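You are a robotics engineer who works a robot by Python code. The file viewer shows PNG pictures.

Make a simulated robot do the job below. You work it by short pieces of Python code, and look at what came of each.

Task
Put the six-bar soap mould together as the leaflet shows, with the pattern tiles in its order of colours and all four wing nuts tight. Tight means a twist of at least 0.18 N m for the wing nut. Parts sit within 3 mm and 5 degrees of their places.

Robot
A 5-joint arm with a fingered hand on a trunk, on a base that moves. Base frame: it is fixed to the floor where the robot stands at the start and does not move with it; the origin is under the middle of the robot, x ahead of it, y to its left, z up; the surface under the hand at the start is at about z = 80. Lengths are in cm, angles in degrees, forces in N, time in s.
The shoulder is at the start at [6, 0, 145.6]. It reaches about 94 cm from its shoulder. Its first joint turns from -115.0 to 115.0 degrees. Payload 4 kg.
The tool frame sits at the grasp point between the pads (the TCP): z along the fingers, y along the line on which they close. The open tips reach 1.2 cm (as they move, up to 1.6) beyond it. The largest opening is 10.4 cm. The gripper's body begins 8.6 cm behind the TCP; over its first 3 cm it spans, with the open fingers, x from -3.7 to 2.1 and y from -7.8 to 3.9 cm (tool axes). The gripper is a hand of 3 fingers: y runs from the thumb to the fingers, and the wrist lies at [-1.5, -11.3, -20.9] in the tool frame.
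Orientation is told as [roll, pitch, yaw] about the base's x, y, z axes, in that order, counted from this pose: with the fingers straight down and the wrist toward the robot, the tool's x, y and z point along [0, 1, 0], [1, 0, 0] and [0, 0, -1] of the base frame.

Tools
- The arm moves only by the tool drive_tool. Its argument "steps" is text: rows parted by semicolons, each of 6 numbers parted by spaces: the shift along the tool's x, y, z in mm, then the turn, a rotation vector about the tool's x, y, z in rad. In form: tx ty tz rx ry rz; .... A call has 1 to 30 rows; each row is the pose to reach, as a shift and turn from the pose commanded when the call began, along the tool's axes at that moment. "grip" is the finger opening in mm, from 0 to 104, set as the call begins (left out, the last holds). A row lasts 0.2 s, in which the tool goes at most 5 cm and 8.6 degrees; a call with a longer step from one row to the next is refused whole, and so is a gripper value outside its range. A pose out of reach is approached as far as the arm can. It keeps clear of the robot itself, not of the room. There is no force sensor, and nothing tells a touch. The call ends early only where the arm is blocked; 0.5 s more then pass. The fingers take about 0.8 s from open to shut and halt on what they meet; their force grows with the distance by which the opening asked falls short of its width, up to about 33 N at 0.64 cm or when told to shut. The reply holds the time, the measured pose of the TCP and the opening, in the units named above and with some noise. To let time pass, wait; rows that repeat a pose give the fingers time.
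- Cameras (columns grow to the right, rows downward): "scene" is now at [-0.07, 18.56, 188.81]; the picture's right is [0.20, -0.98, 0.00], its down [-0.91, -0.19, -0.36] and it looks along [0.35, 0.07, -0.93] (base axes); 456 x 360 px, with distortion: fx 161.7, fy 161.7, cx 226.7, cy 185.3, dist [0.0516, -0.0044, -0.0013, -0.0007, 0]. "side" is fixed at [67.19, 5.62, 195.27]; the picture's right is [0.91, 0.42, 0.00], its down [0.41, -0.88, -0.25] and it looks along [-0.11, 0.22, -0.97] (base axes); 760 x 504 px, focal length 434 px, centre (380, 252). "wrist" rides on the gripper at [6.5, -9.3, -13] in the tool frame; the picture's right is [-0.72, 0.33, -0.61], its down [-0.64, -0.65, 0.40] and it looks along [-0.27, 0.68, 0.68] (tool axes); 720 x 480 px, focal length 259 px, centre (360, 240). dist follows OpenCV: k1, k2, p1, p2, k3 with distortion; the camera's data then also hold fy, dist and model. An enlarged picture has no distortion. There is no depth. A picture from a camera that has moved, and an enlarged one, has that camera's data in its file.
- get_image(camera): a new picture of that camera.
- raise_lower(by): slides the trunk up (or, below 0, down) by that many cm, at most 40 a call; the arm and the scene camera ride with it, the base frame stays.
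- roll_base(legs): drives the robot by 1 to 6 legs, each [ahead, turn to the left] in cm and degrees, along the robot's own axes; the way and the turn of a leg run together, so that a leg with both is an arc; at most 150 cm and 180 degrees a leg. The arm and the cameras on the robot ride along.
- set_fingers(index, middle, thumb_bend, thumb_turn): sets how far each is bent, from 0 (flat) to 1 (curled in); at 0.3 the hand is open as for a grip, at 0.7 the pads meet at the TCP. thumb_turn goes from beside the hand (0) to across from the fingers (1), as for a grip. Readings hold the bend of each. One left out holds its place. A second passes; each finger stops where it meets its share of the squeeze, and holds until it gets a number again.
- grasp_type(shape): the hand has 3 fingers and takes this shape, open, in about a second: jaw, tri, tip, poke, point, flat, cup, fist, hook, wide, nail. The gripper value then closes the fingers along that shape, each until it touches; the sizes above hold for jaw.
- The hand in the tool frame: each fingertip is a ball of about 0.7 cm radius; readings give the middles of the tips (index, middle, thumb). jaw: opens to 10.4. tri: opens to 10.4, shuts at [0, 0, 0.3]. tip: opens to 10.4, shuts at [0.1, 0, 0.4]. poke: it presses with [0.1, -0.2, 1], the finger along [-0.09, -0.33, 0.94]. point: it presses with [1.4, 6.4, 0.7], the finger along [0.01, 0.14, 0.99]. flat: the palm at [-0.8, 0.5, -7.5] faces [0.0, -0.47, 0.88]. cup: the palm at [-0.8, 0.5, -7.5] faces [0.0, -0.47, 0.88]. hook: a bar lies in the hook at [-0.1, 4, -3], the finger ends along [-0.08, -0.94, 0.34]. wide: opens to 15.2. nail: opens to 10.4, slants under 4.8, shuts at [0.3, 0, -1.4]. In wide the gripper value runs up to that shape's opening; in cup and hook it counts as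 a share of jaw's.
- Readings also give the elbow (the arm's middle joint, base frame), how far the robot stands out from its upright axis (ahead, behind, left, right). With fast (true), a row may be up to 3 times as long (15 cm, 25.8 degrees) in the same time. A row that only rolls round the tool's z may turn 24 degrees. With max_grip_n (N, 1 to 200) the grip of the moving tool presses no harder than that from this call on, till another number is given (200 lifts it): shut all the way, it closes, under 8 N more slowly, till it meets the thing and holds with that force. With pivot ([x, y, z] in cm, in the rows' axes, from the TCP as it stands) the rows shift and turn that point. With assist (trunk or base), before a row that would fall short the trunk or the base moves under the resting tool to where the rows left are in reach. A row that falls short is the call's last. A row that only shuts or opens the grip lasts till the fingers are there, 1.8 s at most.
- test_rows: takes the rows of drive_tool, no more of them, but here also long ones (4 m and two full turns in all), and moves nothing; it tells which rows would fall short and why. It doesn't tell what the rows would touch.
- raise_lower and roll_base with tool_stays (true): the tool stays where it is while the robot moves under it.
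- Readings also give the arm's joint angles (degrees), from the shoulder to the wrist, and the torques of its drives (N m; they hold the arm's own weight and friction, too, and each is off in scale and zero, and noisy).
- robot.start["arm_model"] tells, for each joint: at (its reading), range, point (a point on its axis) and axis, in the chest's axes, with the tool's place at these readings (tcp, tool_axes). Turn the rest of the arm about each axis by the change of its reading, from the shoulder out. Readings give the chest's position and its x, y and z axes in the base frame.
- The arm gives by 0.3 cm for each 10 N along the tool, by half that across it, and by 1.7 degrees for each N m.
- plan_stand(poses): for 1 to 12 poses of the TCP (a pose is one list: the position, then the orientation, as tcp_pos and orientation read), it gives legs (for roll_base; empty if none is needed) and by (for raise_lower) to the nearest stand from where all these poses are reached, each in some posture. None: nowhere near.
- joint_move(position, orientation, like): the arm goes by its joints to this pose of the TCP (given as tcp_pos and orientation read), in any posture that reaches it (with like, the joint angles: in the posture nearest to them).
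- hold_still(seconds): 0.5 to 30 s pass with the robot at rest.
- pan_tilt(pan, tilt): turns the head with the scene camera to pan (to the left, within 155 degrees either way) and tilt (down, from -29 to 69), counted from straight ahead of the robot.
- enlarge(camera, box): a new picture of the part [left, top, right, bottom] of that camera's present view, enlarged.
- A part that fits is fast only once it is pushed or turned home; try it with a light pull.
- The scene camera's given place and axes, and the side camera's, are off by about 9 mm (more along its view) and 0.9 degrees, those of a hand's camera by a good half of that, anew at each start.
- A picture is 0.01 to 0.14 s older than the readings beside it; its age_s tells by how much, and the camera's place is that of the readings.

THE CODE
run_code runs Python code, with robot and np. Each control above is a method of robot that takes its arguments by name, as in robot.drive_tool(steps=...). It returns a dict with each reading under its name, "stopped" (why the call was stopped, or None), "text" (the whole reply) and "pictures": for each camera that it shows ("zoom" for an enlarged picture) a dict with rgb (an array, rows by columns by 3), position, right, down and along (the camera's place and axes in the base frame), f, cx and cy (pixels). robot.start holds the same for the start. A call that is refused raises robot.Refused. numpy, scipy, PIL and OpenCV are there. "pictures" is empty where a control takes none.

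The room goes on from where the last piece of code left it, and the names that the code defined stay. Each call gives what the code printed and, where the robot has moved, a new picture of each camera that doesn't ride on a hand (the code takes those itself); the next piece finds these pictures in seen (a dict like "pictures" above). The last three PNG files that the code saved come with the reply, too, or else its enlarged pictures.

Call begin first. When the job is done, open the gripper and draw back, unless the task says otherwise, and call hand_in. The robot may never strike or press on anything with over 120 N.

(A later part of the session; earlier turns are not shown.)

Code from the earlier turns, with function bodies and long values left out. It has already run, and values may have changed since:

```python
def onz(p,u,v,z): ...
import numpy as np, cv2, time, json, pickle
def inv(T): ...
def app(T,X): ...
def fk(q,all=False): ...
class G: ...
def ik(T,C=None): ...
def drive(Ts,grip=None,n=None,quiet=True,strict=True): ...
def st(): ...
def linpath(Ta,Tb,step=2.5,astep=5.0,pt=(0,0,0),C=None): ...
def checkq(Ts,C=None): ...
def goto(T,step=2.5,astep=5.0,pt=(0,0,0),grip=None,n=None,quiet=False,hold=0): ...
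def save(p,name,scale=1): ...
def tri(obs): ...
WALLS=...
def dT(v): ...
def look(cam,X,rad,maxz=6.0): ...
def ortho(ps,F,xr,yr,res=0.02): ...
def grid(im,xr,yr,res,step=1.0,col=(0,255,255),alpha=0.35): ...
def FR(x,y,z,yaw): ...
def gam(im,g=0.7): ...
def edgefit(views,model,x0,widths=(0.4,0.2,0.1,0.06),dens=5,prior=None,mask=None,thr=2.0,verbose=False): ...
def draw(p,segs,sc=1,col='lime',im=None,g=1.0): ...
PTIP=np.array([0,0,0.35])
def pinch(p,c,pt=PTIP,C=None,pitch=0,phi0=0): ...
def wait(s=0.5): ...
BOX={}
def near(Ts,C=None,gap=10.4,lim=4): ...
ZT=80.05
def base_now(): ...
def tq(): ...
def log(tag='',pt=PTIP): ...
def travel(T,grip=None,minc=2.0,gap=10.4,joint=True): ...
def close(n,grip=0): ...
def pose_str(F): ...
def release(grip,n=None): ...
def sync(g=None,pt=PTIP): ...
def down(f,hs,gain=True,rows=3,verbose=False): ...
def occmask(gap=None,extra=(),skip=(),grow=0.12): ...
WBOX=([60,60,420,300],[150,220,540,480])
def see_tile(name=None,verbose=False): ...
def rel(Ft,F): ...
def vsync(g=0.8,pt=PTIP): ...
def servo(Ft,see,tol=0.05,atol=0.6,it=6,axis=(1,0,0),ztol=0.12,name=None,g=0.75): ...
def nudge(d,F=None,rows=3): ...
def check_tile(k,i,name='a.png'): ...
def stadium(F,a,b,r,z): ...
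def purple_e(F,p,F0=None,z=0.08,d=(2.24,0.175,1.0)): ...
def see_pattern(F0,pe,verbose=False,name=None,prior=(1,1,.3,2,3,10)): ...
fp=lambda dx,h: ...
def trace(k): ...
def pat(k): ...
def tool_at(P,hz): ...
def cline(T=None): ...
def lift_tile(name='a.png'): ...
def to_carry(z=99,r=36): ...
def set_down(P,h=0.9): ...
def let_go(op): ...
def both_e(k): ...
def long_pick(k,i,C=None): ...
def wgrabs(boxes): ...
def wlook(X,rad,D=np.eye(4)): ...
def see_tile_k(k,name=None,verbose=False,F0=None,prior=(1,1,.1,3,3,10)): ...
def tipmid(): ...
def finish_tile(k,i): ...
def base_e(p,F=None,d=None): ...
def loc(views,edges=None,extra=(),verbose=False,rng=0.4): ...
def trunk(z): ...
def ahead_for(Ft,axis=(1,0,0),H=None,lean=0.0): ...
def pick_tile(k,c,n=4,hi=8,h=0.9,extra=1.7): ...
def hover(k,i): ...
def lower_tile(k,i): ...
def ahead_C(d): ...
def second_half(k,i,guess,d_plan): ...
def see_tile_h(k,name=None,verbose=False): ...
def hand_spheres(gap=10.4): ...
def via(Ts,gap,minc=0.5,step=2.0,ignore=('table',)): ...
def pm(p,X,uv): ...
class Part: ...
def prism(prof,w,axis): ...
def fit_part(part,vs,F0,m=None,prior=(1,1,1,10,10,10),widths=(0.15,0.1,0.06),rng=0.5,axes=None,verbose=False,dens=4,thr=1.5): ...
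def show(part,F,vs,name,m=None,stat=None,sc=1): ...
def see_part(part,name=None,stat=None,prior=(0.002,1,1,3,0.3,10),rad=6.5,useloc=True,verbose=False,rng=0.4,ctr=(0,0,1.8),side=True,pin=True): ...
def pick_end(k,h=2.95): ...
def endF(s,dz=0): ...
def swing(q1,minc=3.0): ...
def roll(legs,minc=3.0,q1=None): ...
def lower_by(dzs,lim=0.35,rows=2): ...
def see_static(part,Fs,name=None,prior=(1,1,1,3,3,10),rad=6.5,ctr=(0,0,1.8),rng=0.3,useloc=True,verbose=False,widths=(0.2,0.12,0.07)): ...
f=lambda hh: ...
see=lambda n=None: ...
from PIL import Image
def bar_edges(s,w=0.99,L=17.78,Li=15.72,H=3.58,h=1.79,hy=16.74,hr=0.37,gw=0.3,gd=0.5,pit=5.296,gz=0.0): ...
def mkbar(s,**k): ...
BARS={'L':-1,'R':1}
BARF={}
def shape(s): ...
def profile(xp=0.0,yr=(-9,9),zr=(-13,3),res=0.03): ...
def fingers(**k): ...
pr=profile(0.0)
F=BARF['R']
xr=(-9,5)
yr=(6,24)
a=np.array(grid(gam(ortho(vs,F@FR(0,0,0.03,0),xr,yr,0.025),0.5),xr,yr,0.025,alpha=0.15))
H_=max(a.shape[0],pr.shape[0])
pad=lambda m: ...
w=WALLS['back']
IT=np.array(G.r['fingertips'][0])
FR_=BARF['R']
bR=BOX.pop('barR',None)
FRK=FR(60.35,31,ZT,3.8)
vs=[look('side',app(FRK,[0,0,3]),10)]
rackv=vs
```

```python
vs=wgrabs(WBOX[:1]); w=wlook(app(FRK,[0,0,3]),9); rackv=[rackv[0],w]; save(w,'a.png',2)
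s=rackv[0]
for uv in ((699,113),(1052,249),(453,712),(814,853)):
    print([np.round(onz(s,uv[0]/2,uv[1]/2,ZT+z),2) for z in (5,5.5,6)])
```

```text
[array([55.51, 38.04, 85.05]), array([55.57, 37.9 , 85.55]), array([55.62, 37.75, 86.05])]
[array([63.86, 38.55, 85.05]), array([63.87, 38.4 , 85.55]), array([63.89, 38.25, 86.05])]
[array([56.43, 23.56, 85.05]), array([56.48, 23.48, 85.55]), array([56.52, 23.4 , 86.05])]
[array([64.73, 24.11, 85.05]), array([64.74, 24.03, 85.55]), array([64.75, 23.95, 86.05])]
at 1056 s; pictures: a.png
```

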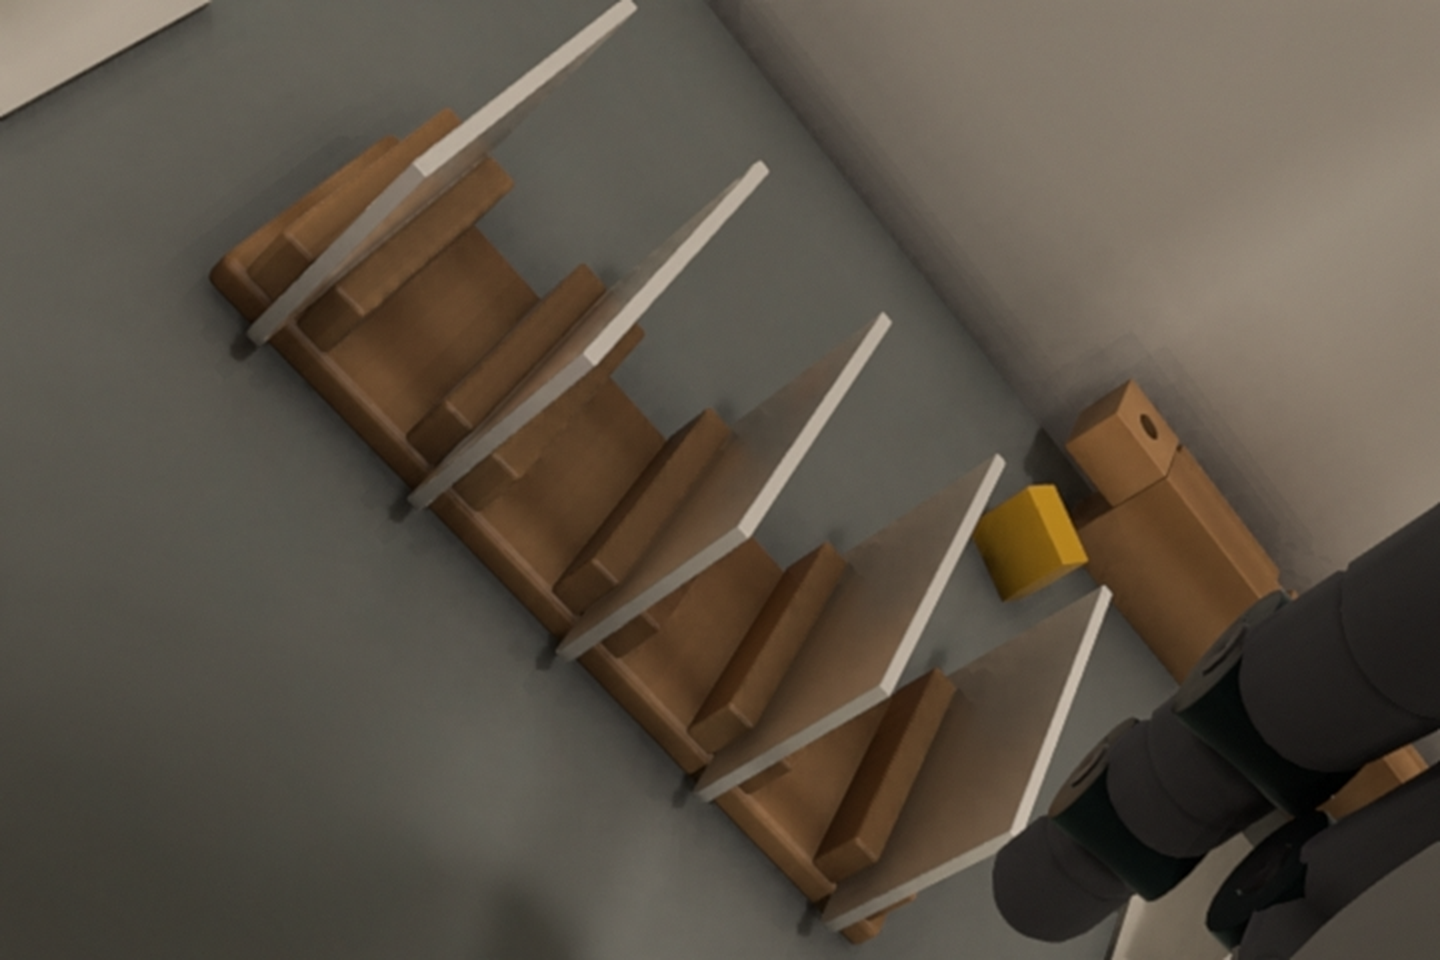

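```python
s,w=rackv
print(tri([(s,699/2,117/2),(w,420/2,170/2)]), tri([(s,639/2,263/2),(w,590/2,358/2)]), tri([(s,993/2,396/2),(w,763/2,165/2)]), tri([(s,694/2,183/2),(w,255/2,338/2)]))
def mkdiv(L=4.2,t=0.125,H=5.3):
    return Part(prism([(-L,0),(L,0),(L,H),(-L,H)],t,0),[([-L,-t,0],[L,t,H])])
X,_=tri([(s,699/2,117/2),(w,420/2,170/2)]); Xb,_=tri([(s,694/2,183/2),(w,255/2,338/2)])
def divmodel(x,p):
    F=FR(60.2+x[0],30.95+x[1],Xb[2]+x[2],3.8+x[3]); P=mkdiv(4.18+x[4],0.125+x[5],X[2]-Xb[2]+x[6]); S=[]
    for i in range(5):
        Fi=F@FR(0,(i-2)*(3.6+x[7]),0,0); S+=[(app(Fi,a),app(Fi,b)) for j,(a,b) in enumerate(P.E) if VIS[id(p)][i][j]]
    return S
P=mkdiv(4.18,0.125,X[2]-Xb[2]); VIS={}
for p in rackv:
    VIS[id(p)]=[]
    for i in range(5):
        Fi=FR(60.2,30.95,Xb[2],3.8)@FR(0,(i-2)*3.6,0,0); cam=app(inv(Fi),p['position']); v=[]
        for a,b in P.E:
            m=(a+b)/2
            if abs(m[2])<1e-6 and abs(m[0])<1: v.append(False); continue
            n=[]
            if abs(m[0])>4: n.append((cam[0]-m[0])*np.sign(m[0])>0)
            if abs(m[1])>0.1: n.append((cam[1]-m[1])*np.sign(m[1])>0)
            if m[2]>X[2]-Xb[2]-0.01: n.append(True)
            v.append(any(n))
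        VIS[id(p)].append(v)
xd=edgefit(rackv,divmodel,np.zeros(8),widths=(0.15,0.1,0.06,0.05),dens=6,prior=[1,1,1,3,1,0.3,1,1],verbose=True); print(np.round(xd,3),Xb[2],X[2]-Xb[2])
Image.fromarray(np.hstack([np.array(draw(p,divmodel(xd,p)))[:480] for p in rackv])).save('a.png')
```

```text
(array([55.62, 37.85, 85.64]), [0.06, 0.06]) (array([55.85, 34.25, 85.66]), [0.06, 0.06]) (array([64.08, 34.82, 85.69]), [0.04, 0.04]) (array([55.69, 37.81, 80.81]), [0.1, 0.1])
n 1606 med 0.0109 inl 0.87
[ 0.   -0.02  0.05 -0.25 -0.02  0.02 -0.12  0.03] 80.80614702772573 4.8381333400338775
at 1056 s; pictures: a.png
```

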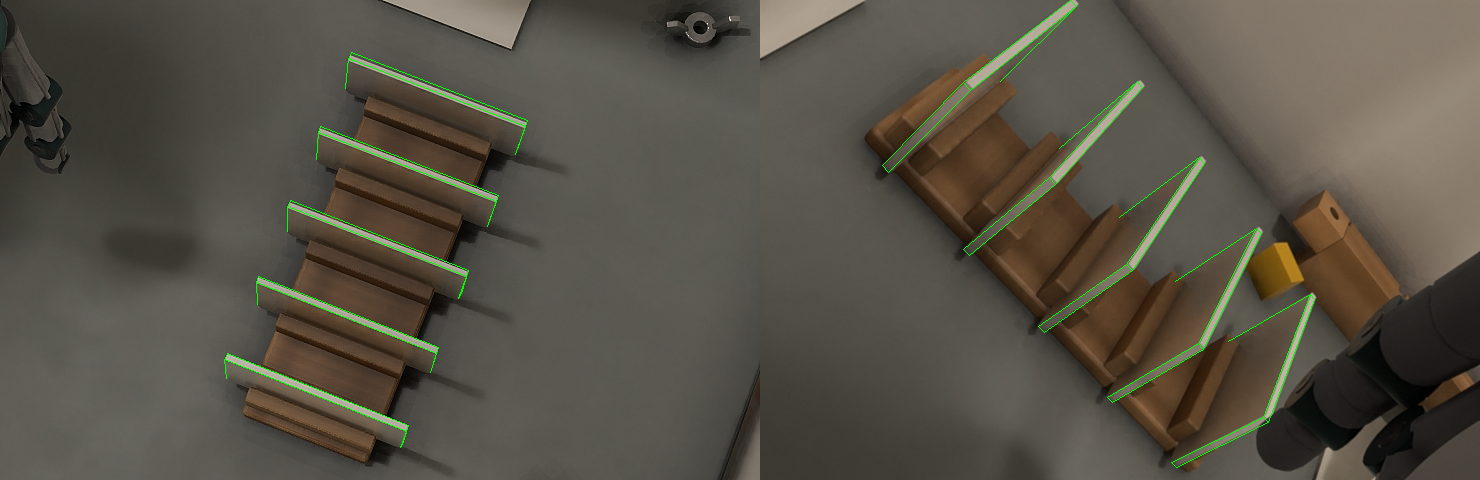

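```python
FRK=FR(60.2,30.93,ZT,3.55); DIVF={i:FRK@FR(0,(i-2)*3.61,0.76,0) for i in range(5)}
BOX['rack']=(FRK,[-3.0,-8.6,0],[3.0,8.6,2.0])
for i in range(5): BOX['div%d'%i]=(DIVF[i],[-4.2,-0.2,0],[4.2,0.2,4.85])
BOX['y3']=(FR(71.6,24,ZT,-25),[-0.65,-1.15,0],[0.65,1.15,1.8])
IT=np.array(G.r['fingertips'][0]); print(IT,G.r['finger_gap']); bR=BOX.pop('barR')
hk=lambda xl,zl,yl=14.4: pinch(app(FR_,[xl,yl,zl]),3.5,pt=IT,pitch=-2)
for a in ((0.5,10),(1.75,5),(1.75,3.35),(-0.3,3.35)):
    T=hk(*a); print(a,np.round(ik(T)),round(G.phi,1),near([T],gap=8.4,lim=3))
via([hk(-25,14),hk(-3,10.5),hk(0.3,8.5)],gap=8.4); sync(); st()
BARP={k:mkbar(BARS[k]) for k in 'LR'}
vs=wgrabs(WBOX[:1]); X=app(FR_,[0,14,3]); ws=[wlook(X,7),look('side',X+[0,0,3],8)]
show(BARP['R'],FR_,ws,'a.png',occmask())
```

```text
[-0.03  4.81  0.37] 8.57
(0.5, 10) [102.  72.  60.   8. -15.] -9.5 {'back': 0.7}
(1.75, 5) [101.  82.  48.  10. -15.] -9.4 {'proof': 2.1, 'back': -0.5}
(1.75, 3.35) [101.  85.  45.  10. -15.] -9.4 {'proof': 1.6, 'back': -0.5, 'y3': 2.7, 'table': 2.3}
(-0.3, 3.35) [102.  81.  55.   4. -15.] -9.6 {'proof': 2.2, 'back': 1.5, 'rack': 2.6, 'div0': 2.0, 'table': 2.3}
via {'proof': 2.8, 'back': 0.9}
tcp [71.68 21.08 88.5 ] ori [-9.6 -1.9  3.8] err [-0.04 -0.04 -0.11] [-0.02  0.03 -0.02] gap 8.57 q [101.8  74.1  59.4   6.5 -15.1] cz 125.04
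at 1061 s; pictures: scene, side, a.png
```

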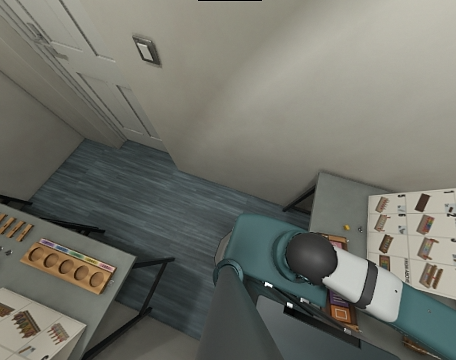

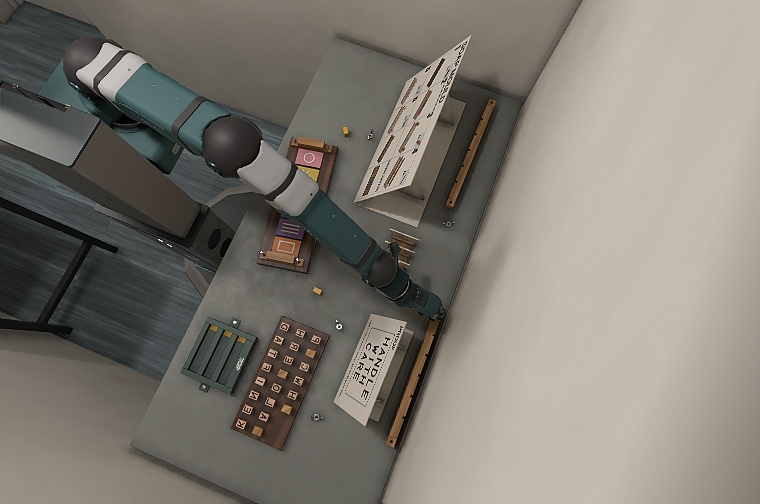

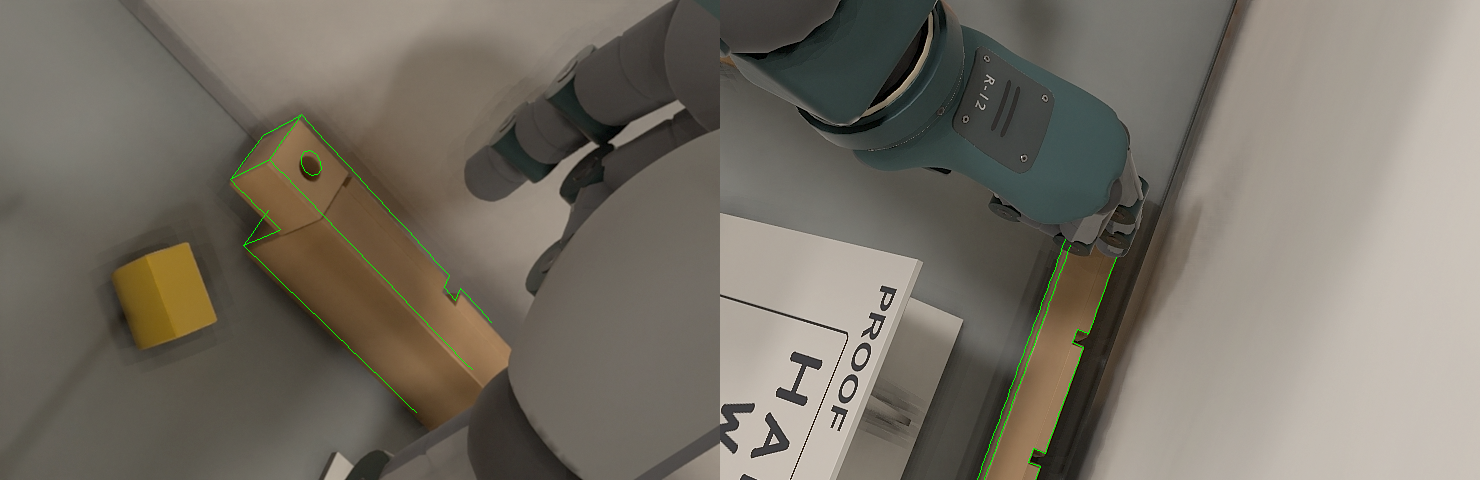

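```python
def tipw(i=0): return app(G.T,np.array(G.r['fingertips'][i]))
def step_to(T,rows=2,tag=''):
    Ts=linpath(G.Tc,T,step=1.0,pt=PTIP); checkq(Ts); drive(Ts+[T]*rows)
    print(tag,'tip',np.round(app(inv(FR_),tipw()),2),'idx',G.r['fingertips'][0],'tq',np.round(tq(),2))
step_to(hk(0.8,5.2)); sync()
for xl in (1.2,1.45,1.65,1.76):
    step_to(hk(xl,5.0),tag=xl)
    if np.abs(np.array(G.r['fingertips'][0])-IT).max()>0.15: break
vs=wgrabs(WBOX[:1]); X=app(FR_,[1,14,3.5]); ws=[wlook(X,4),look('side',X+[0,0,3],6)]
show(BARP['R'],FR_,ws,'a.png',occmask())
```

```text
tip [ 0.73 14.59  5.44] idx [-0.03, 4.81, 0.37] tq [ -1.87 -18.67  -5.64  -0.39   0.09]
1.2 tip [ 1.05 14.44  5.02] idx [-0.03, 4.81, 0.37] tq [ -1.73 -18.28  -5.26  -0.47   0.04]
1.45 tip [ 1.42 14.38  5.16] idx [-0.03, 4.81, 0.37] tq [ -1.03 -18.05  -5.46  -0.56   0.09]
1.65 tip [ 1.54 14.34  5.2 ] idx [-0.03, 4.81, 0.37] tq [ -1.23 -18.04  -5.55  -0.53   0.09]
1.76 tip [ 1.76 14.57  4.95] idx [-0.03, 4.81, 0.37] tq [ -1.57 -18.38  -5.47  -0.53   0.02]
at 1066 s; pictures: scene, side, a.png
```

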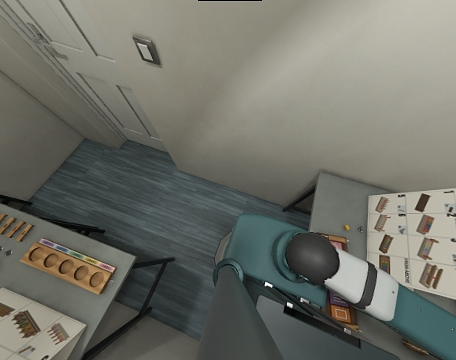

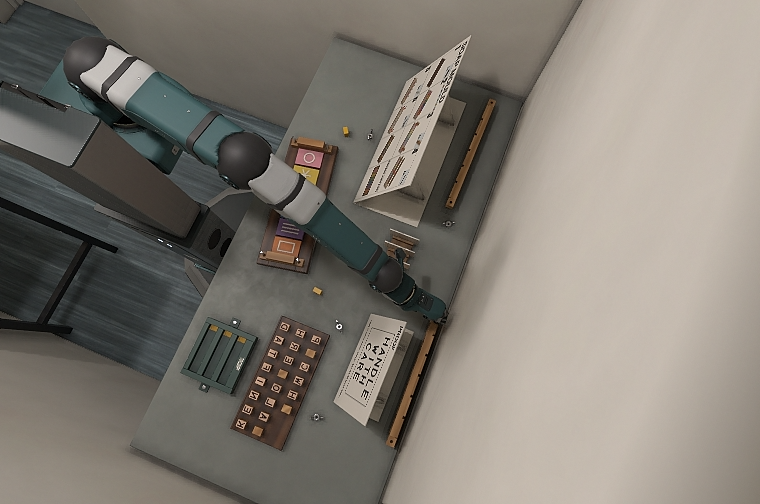

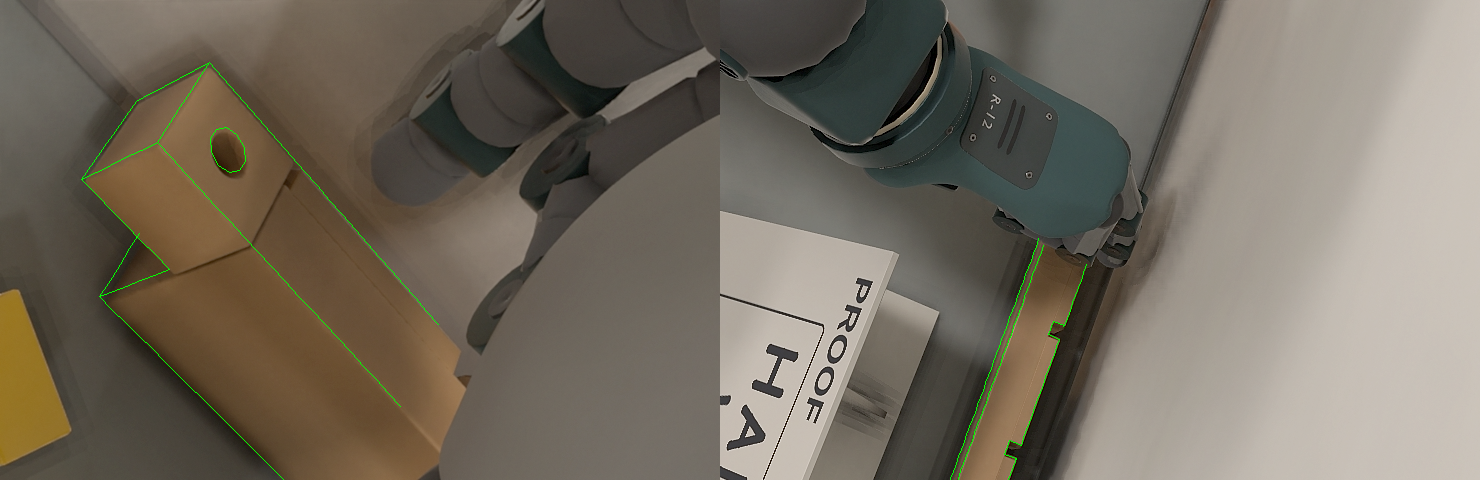

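```python
ok=True; t0=np.array(tq())
for zl in (4.5,4.1,3.8,3.5,3.2,3.0):
    step_to(hk(1.8,zl),tag=zl)
    if np.abs(np.array(G.r['fingertips'][0])-IT).max()>0.15 or abs(tq()[3]-t0[3])>0.3: ok=False; print('touch'); break
if ok:
    for xl in (1.5,1.1,0.7):
        step_to(hk(xl,3.0),tag=xl,rows=1)
vs=wgrabs(WBOX[:1]); X=app(FR_,[0,14,3]); ws=[wlook(X,6),look('side',app(FR_,[0,0,3]),20)]
show(BARP['R'],FR_,ws,'a.png',occmask())
```

```text
4.5 tip [ 1.79 14.39  4.62] idx [-0.03, 4.81, 0.37] tq [ -1.59 -18.12  -5.04  -0.37   0.13]
4.1 tip [ 1.74 14.46  4.2 ] idx [-0.03, 4.81, 0.37] tq [ -1.49 -17.89  -5.38  -0.56   0.11]
3.8 tip [ 1.73 14.66  3.87] idx [-0.03, 4.81, 0.37] tq [ -1.51 -18.24  -5.87  -0.45   0.1 ]
3.5 tip [ 1.83 14.58  3.66] idx [-0.03, 4.81, 0.37] tq [ -1.42 -18.61  -5.2   -0.44   0.14]
3.2 tip [ 1.78 14.36  3.38] idx [-0.03, 4.81, 0.37] tq [ -2.01 -18.    -5.    -0.54   0.13]
3.0 tip [ 1.71 14.5   3.14] idx [-0.03, 4.81, 0.37] tq [ -1.2  -18.09  -5.9   -0.37  -0.01]
1.5 tip [ 1.56 14.44  2.94] idx [-0.03, 4.81, 0.37] tq [ -0.99 -18.23  -5.42  -0.49   0.07]
1.1 tip [ 1.22 14.47  3.11] idx [-0.03, 4.81, 0.37] tq [ -1.05 -17.33  -5.79  -0.42   0.15]
0.7 tip [ 0.77 14.44  3.04] idx [-0.03, 4.81, 0.37] tq [ -1.24 -17.99  -5.77  -0.4    0.08]
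at 1072 s; pictures: scene, side, a.png
```

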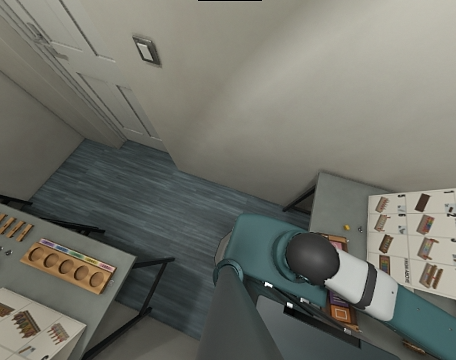

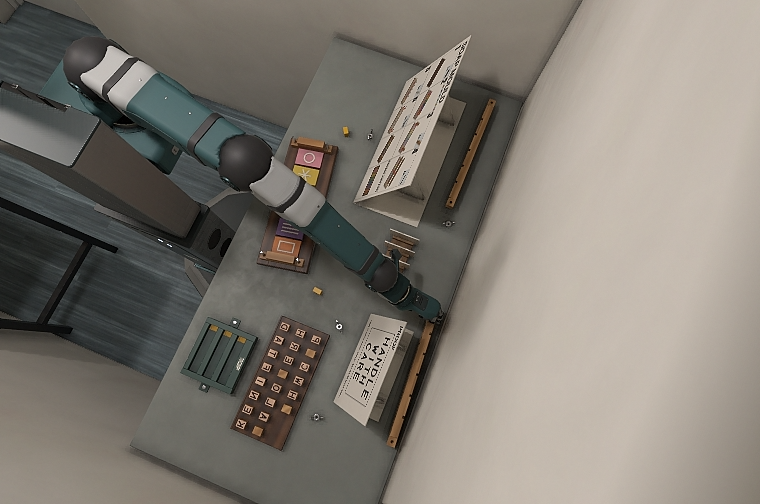

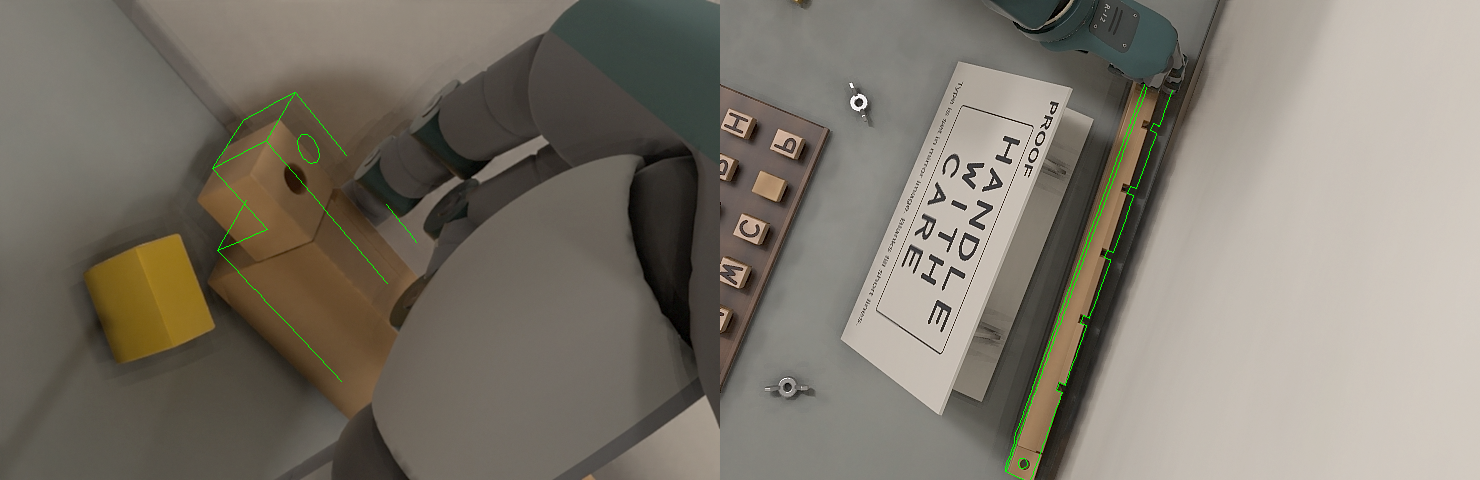

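```python
for xl in (0.3,-0.12): step_to(hk(xl,3.0),tag=xl,rows=1)
step_to(hk(0.3,3.0),rows=0); step_to(hk(0.3,6.0))
def see_bar(k,F0,name=None,prior=(1,1,0.002,0.02,0.02,10),rng=0.4,ys=(-12,0,12),wrist=None,verbose=True):
    P=BARP[k]; vs=wgrabs(WBOX[:1]); ws=[look('side',app(F0,[0,y,2]),7) for y in ys]
    if wrist is not None: ws.append(wlook(app(F0,[0,wrist,2]),7))
    m=occmask(); F=fit_part(P,ws,F0,m,prior=prior,rng=rng,verbose=verbose); G.ws=ws
    if name: show(P,F,[ws[0],ws[-1]],name,m)
    return F
a=np.degrees(1.8/30.1); Fg=FR_@FR(0,-15.7,0,a)@FR(0,15.7,0,0)
F=see_bar('R',Fg,'a.png',wrist=14); print(pose_str(F),rel(FR_,F))
```

```text
0.3 tip [ 0.37 14.41  3.21] idx [-0.03, 4.81, 0.37] tq [ -1.1  -17.47  -5.44  -0.35   0.07]
-0.12 tip [ 0.   14.32  3.07] idx [-0.07, 4.94, 0.41] tq [ -1.75 -17.79  -4.85  -0.45   0.16]
 tip [ 0.24 14.32  3.28] idx [0.01, 4.79, 0.28] tq [ -1.48 -18.19  -5.46  -0.58   0.14]
 tip [-0.04 14.42  6.17] idx [0.02, 4.8, 0.43] tq [ -1.6  -17.33  -5.11  -0.39   0.04]
n 1130 med 0.0072 inl 0.92
pos [76.3   6.98 80.01] rpy [-0.2 -0.1  7.3] (array([-0.86,  0.03, -0.01]), array([-0.16, -0.02,  3.8 ]))
at 1075 s; pictures: scene, side, a.png
```

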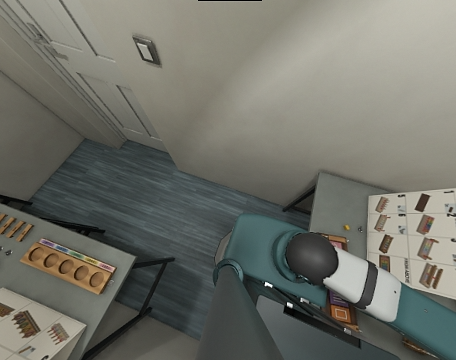

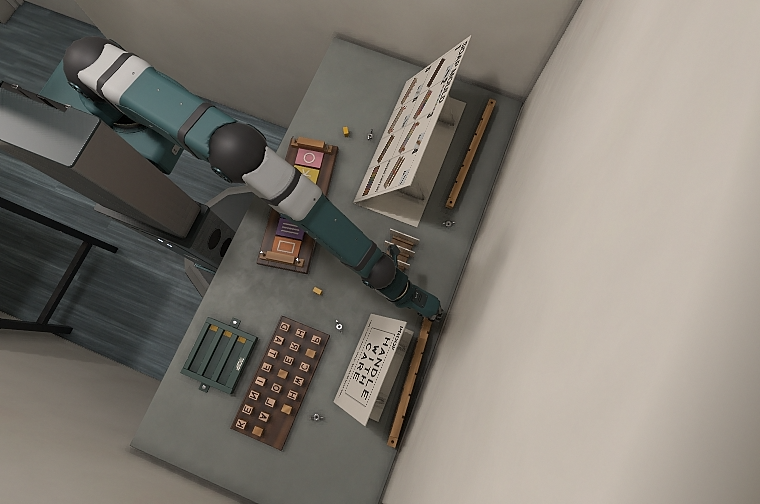

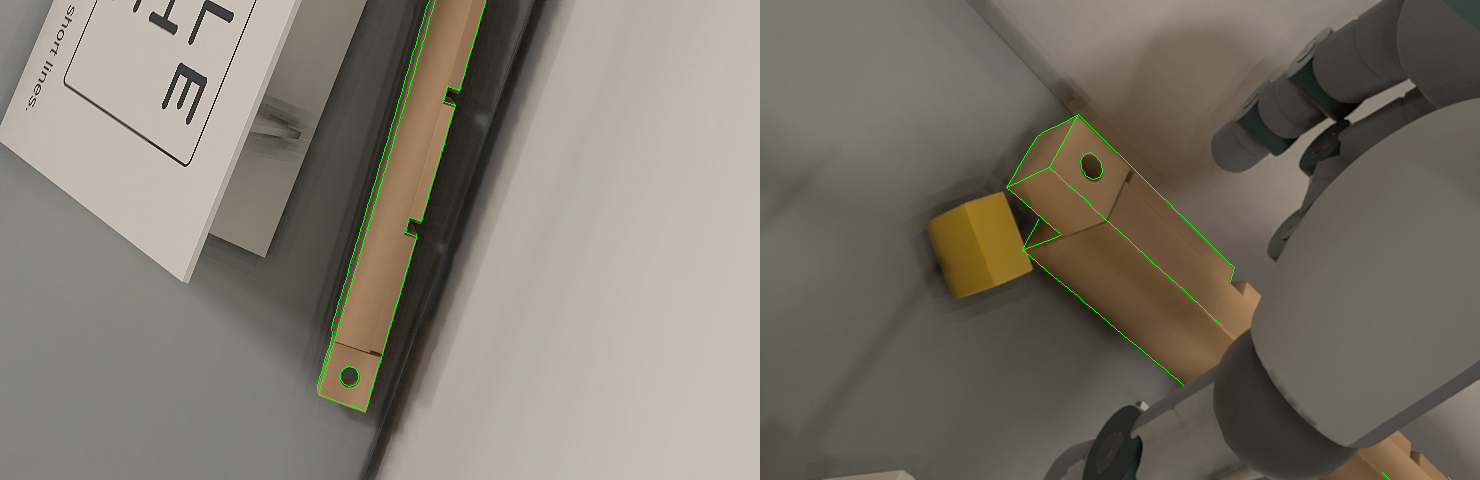

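```python
F1=F.copy(); yw=7.3
pb=lambda yl,zl,xl=0,pit=-9: pinch(app(F1,[xl,yl,zl]),yw,pitch=pit)
for a in ((14.1,7),(14.1,2.7),(14.1,3.9),(21,3.9),(28.2,3.9),(28.2,2.7)):
    T=pb(*a); print(a,np.round(ik(T)),round(G.phi,1),near([T],gap=2.8,lim=3))
goto(pb(14.1,8,-1.0,-5),pt=PTIP); drive([G.Tc],grip=29,n=20); wait(0.8)
goto(pb(14.1,6.5,-0.5),pt=PTIP); sync(); goto(pb(14.1,5.2),pt=PTIP,hold=2); log()
vs=wgrabs(WBOX[:1]); X=app(F1,[0,14,3.5]); ws=[wlook(X,5),look('side',X+[0,0,3],7)]
show(BARP['R'],F1,ws,'a.png',occmask())
```

```text
(14.1, 7) [101.  79.  55.  -2. -22.] -15.9 {'proof': 2.9, 'back': 0.4}
(14.1, 2.7) [101.  86.  49.  -3. -22.] -15.9 {'proof': 1.9, 'back': 0.4, 'y3': 1.5, 'table': 1.6}
(14.1, 3.9) [101.  84.  51.  -3. -22.] -15.9 {'proof': 2.2, 'back': 0.4, 'y3': 2.1, 'table': 2.8}
(21, 3.9) [ 96.  81.  56.  -4. -15.] -10.7 {'back': 0.8, 'y3': 2.1, 'table': 2.8}
(28.2, 3.9) [91. 80. 59. -5. -7.] -5.3 {'back': 1.3, 'table': 2.8}
(28.2, 2.7) [91. 82. 57. -5. -7.] -5.3 {'back': 1.3, 'table': 1.6}
tcp [73.34 20.98 88.33] ori [-14.   -4.9   8.4] err [-0.12  0.04  0.02] [ 0.1  -0.03 -0.11] gap 8.6 q [101.4  76.2  57.    2.9 -20.4] cz 125.04
tcp [73.8  21.13 86.88] ori [-16.3  -8.9   9.9] err [-0.13  0.12  0.08] [-0.04 -0.26  0.08] gap 3.18 q [101.2  78.1  58.   -4.5 -21.8] cz 125.04
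tcp [74.26 21.27 85.59] ori [-16.2  -8.9   9.8] err [-0.17  0.2   0.09] [-0.05 -0.26 -0.  ] gap 3.18 q [101.1  81.   54.5  -3.7 -21.7] cz 125.04
 pt [74.33 21.18 85.26] err [-0.16  0.2   0.09] [-0.05 -0.26 -0.  ] gap 3.18 tq [ -1.62 -18.06  -5.58  -0.62   0.1 ] tips [-0.02  2.29  0.38 -0.93 -0.4  -4.7   0.   -2.2   0.3 ]
at 1080 s; pictures: scene, side, a.png
```

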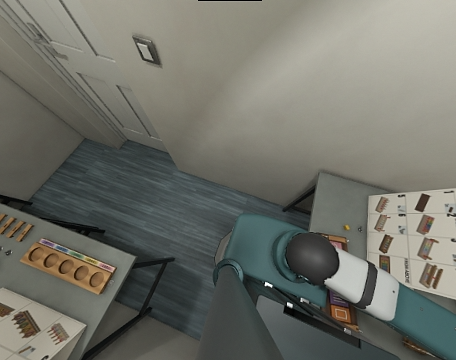

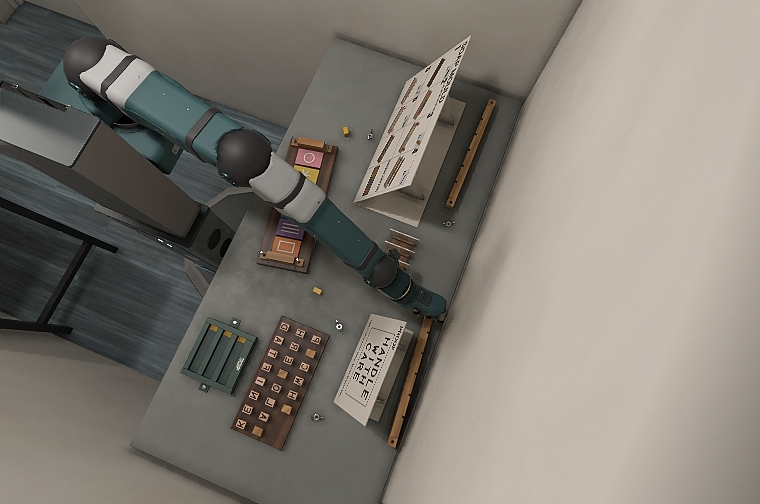

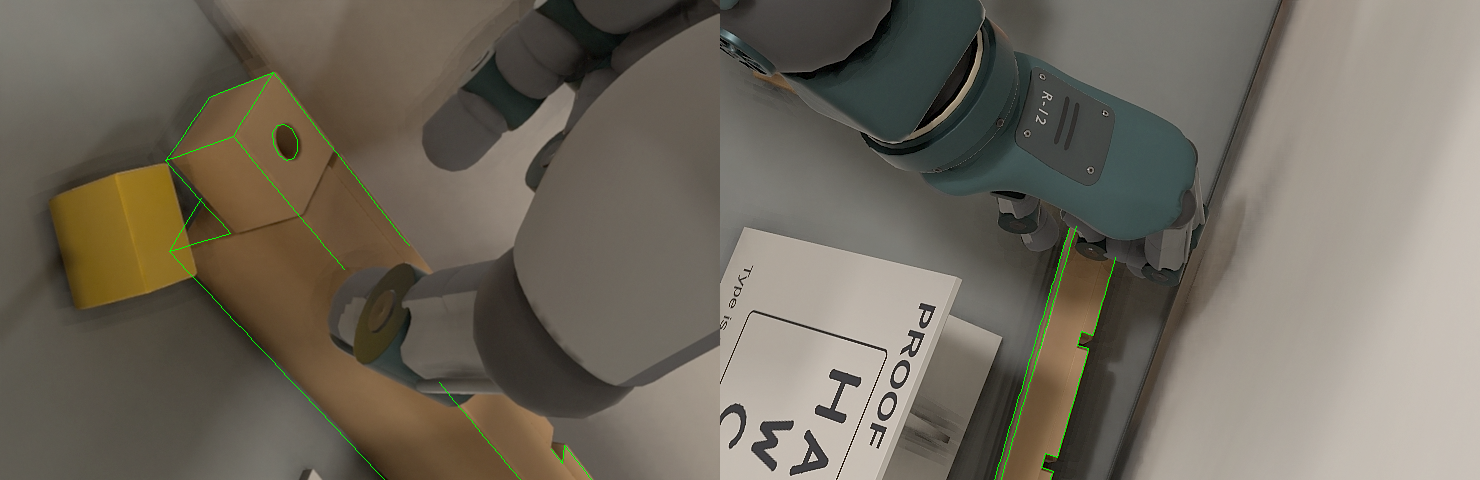

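```python
down(lambda z:pb(14.1,z),[4.2,3.3,2.55],gain=False); log('at')
close(5); log('closed')
if 1.3<G.r['finger_gap']<2.3:
    goto(pb(14.1,3.75),step=0.4,pt=PTIP,hold=1); log('lifted')
vs=wgrabs(WBOX[:1]); X=app(F1,[0,14,3.5]); ws=[wlook(X,5),look('side',app(F1,[0,0,3]),20)]
Fl=F1@FR(0,-15.7,0,0)@dT([0,0,0,np.degrees(1.2/29.8),0,0])@FR(0,15.7,0,0)
show(BARP['R'],Fl,ws,'a.png',occmask())
```

```text
at pt [74.44 21.04 82.71] err [-0.06  0.07  0.19] [-0.02 -0.36 -0.  ] gap 3.18 tq [ -1.21 -18.11  -5.36  -0.63   0.12] tips [-0.02  2.29  0.38 -0.93 -0.4  -4.7   0.   -2.2   0.3 ]
closed pt [74.49 21.03 82.69] err [-0.01  0.06  0.17] [-0.04 -0.26 -0.  ] gap 1.86 tq [ -1.04 -18.33  -5.31  -0.6    0.07] tips [ 0.1   1.59  0.39 -0.94 -0.27 -5.58  0.   -1.63  0.29]
tcp [74.45 21.03 84.19] ori [-16.2  -8.9   9.8] err [ 0.02 -0.03  0.14] [-0.03 -0.26 -0.  ] gap 1.86 q [101.2  83.7  51.2  -3.2 -21.8] cz 125.04
lifted pt [74.52 20.94 83.86] err [ 0.02 -0.03  0.14] [-0.03 -0.26 -0.  ] gap 1.86 tq [ -1.34 -18.45  -5.52  -0.62   0.17] tips [ 0.1   1.59  0.39 -0.94 -0.27 -5.58  0.   -1.63  0.29]
at 1085 s; pictures: scene, side, a.png
```

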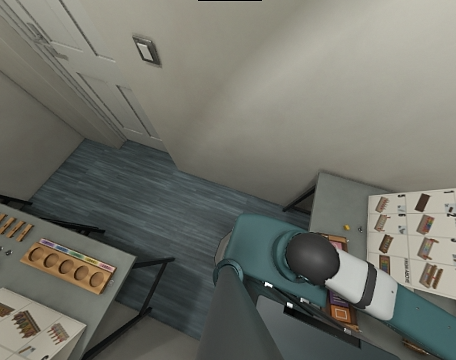

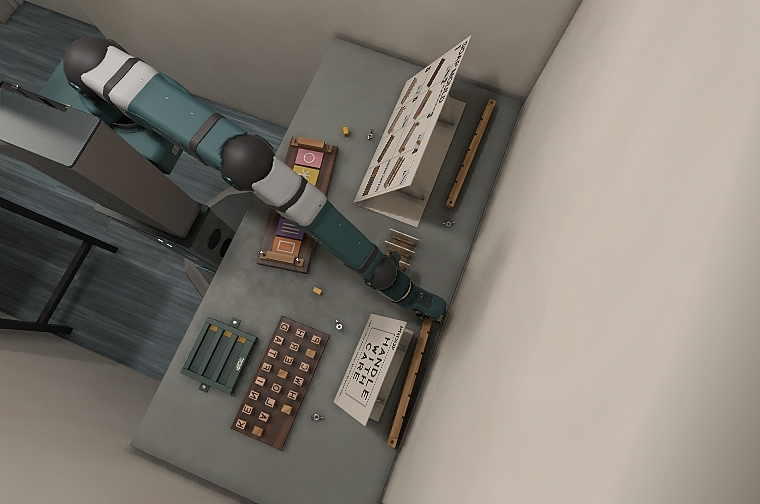

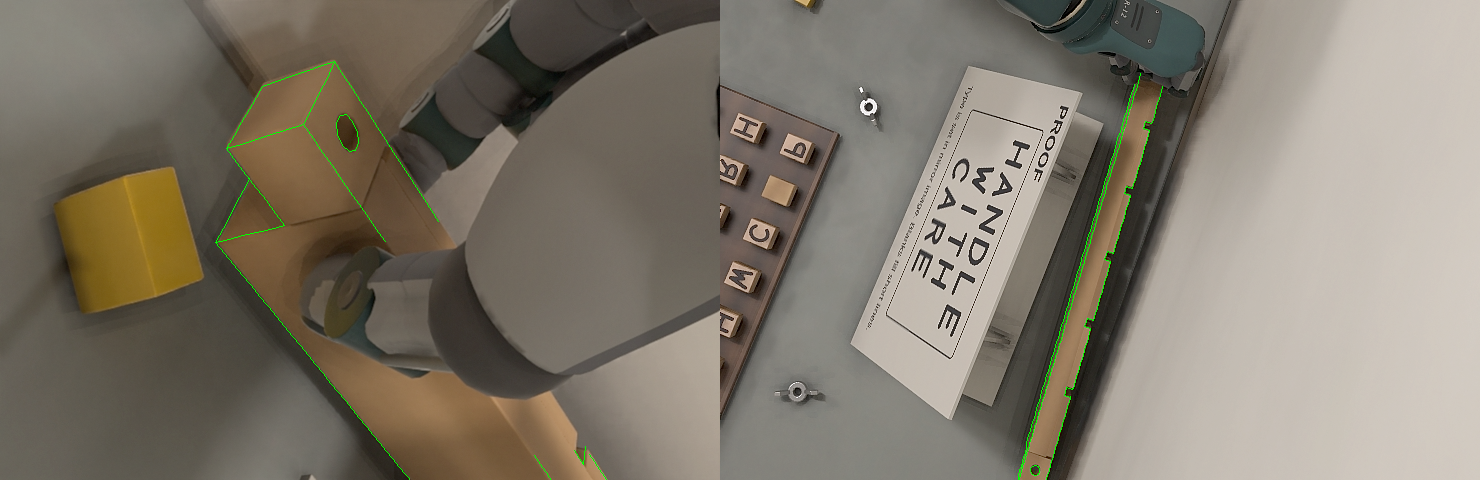

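```python
Ts=[pb(14.1,4.2,0.05)]+[pb(y,4.2,0.1) for y in np.linspace(14.1,28.4,15)[1:]]; checkq(Ts); drive(Ts+Ts[-1:]); log('dragged')
down(lambda z:pb(28.4,z,0.1),[3.4,2.9,2.55],gain=False); log('down')
drive([G.Tc]*2,n=1.5); release(29); log('open')
goto(pb(28.4,6.0,0),pt=PTIP)
F2=see_bar('R',F1@FR(0.08,14.3,0,0),'a.png',wrist=14,rng=0.6); print(pose_str(F2),rel(F1,F2))
```

```text
dragged pt [72.78 35.14 84.04] err [ 0.01 -0.04 -0.09] [-0.08 -0.15  0.07] gap 1.86 tq [ -1.66 -18.84  -5.02  -0.69   0.19] tips [-0.03  1.6   0.37 -0.9  -0.19 -5.72  0.05 -1.47  0.17]
down pt [72.79 35.23 82.63] err [0.02 0.06 0.15] [-0.07 -0.15  0.07] gap 1.86 tq [ -0.92 -17.21  -4.28  -0.43  -0.03] tips [-0.03  1.6   0.37 -0.9  -0.19 -5.72  0.05 -1.47  0.17]
open pt [72.99 35.1  82.58] err [ 0.22 -0.07  0.1 ] [-0.07 -0.15  0.07] gap 2.59 tq [ -1.49 -17.95  -5.3   -0.49   0.08] tips [-0.02  2.15  0.52 -0.91 -0.39 -4.72  0.03 -2.2   0.28]
tcp [72.75 35.32 86.25] ori [-5.3 -9.2  8.3] err [ 0.14  0.13 -0.02] [-0.05 -0.25  0.17] gap 2.6 q [91.2 76.8 61.6 -4.8 -7.2] cz 125.04
n 990 med 0.0091 inl 0.86
pos [74.54 20.98 79.97] rpy [-0.2 -0.1  6.4] (array([ 0.04, 14.11, -0.  ]), array([-0.02,  0.01, -0.98]))
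at 1094 s; pictures: scene, side, a.png
```

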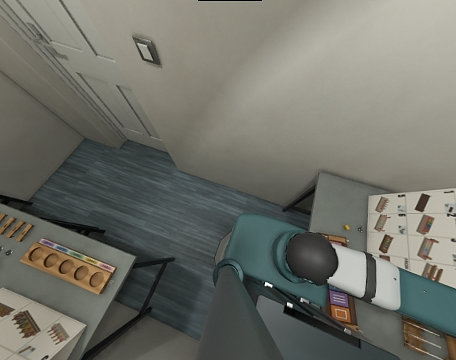

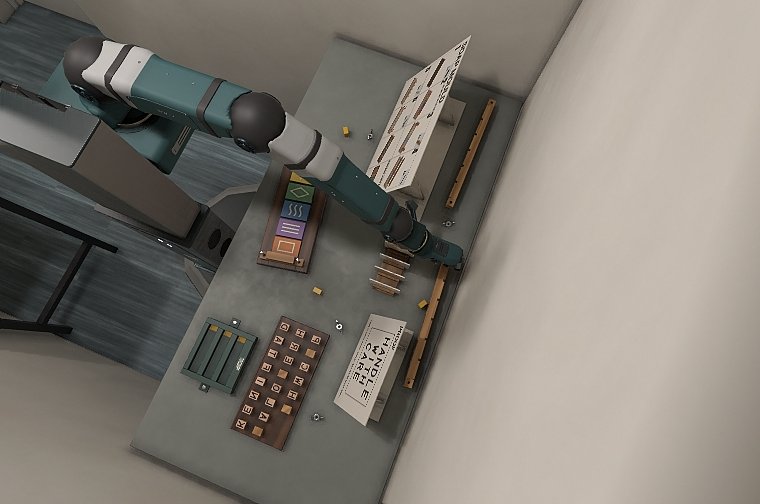

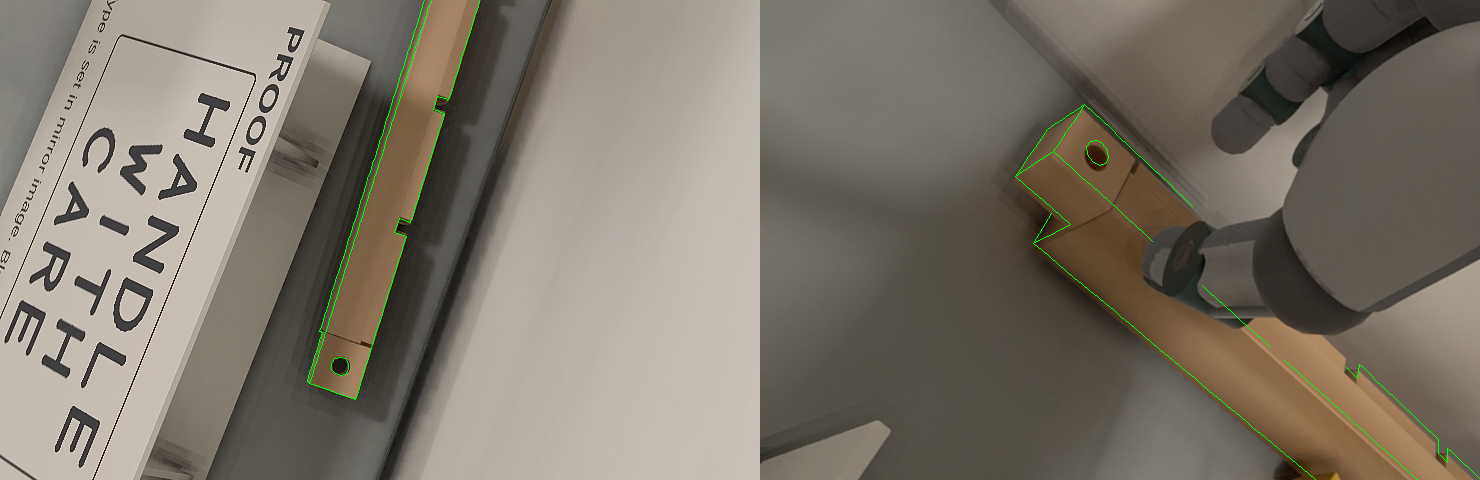

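```python
F1=F2.copy(); F1[2,3]=ZT-0.03; yw=6.4
for a in ((0,6),(0,2.65),(0,20)):
    T=pb(*a); print(a,np.round(ik(T)),round(G.phi,1),near([T],gap=2.8,lim=3))
via([pb(7,6.2,-0.3),pb(0,6.2,-0.2)],gap=2.8,minc=0.3); sync(); goto(pb(0,5.2),pt=PTIP,hold=2)
# wrist-camera check of where the bar lies in the hand
vs=wgrabs(WBOX[:1]); ws=[wlook(app(F1,[0,y,2]),6) for y in (13,3)]
Fw=fit_part(BARP['R'],ws,F1,occmask(),prior=(1,1,0.002,0.02,0.02,0.05),rng=0.3,verbose=True); print(rel(F1,Fw))
print('tips in bar',np.round(app(inv(Fw)@G.Tp,np.array(G.r['fingertips'])),2))
show(BARP['R'],Fw,ws,'a.png',occmask())
```

```text
(0, 6) [101.  80.  54.  -2. -20.] -15.0 {'proof': 2.5, 'back': 0.3}
(0, 2.65) [101.  86.  48.  -2. -20.] -15.0 {'proof': 1.8, 'back': 0.3, 'y3': 1.5, 'table': 1.6}
(0, 20) [101.  62.  66.   5. -20.] -14.9 {'back': 0.3}
via {'proof': 2.6, 'back': 0.5}
tcp [74.6  20.99 85.63] ori [-15.1  -8.8   8.7] err [ 0.13 -0.09  0.08] [ 0.07 -0.1  -0.04] gap 2.6 q [101.2  81.6  52.6  -2.2 -20.3] cz 125.04
n 410 med 0.0127 inl 0.98
(array([-0.15,  0.05, -0.  ]), array([-0.01, -0.05, -0.09]))
tips in bar [[ 2.24  0.    5.44]
 [-1.09  0.35 10.29]
 [-2.09 -0.06  5.  ]]
at 1097 s; pictures: scene, side, a.png
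```

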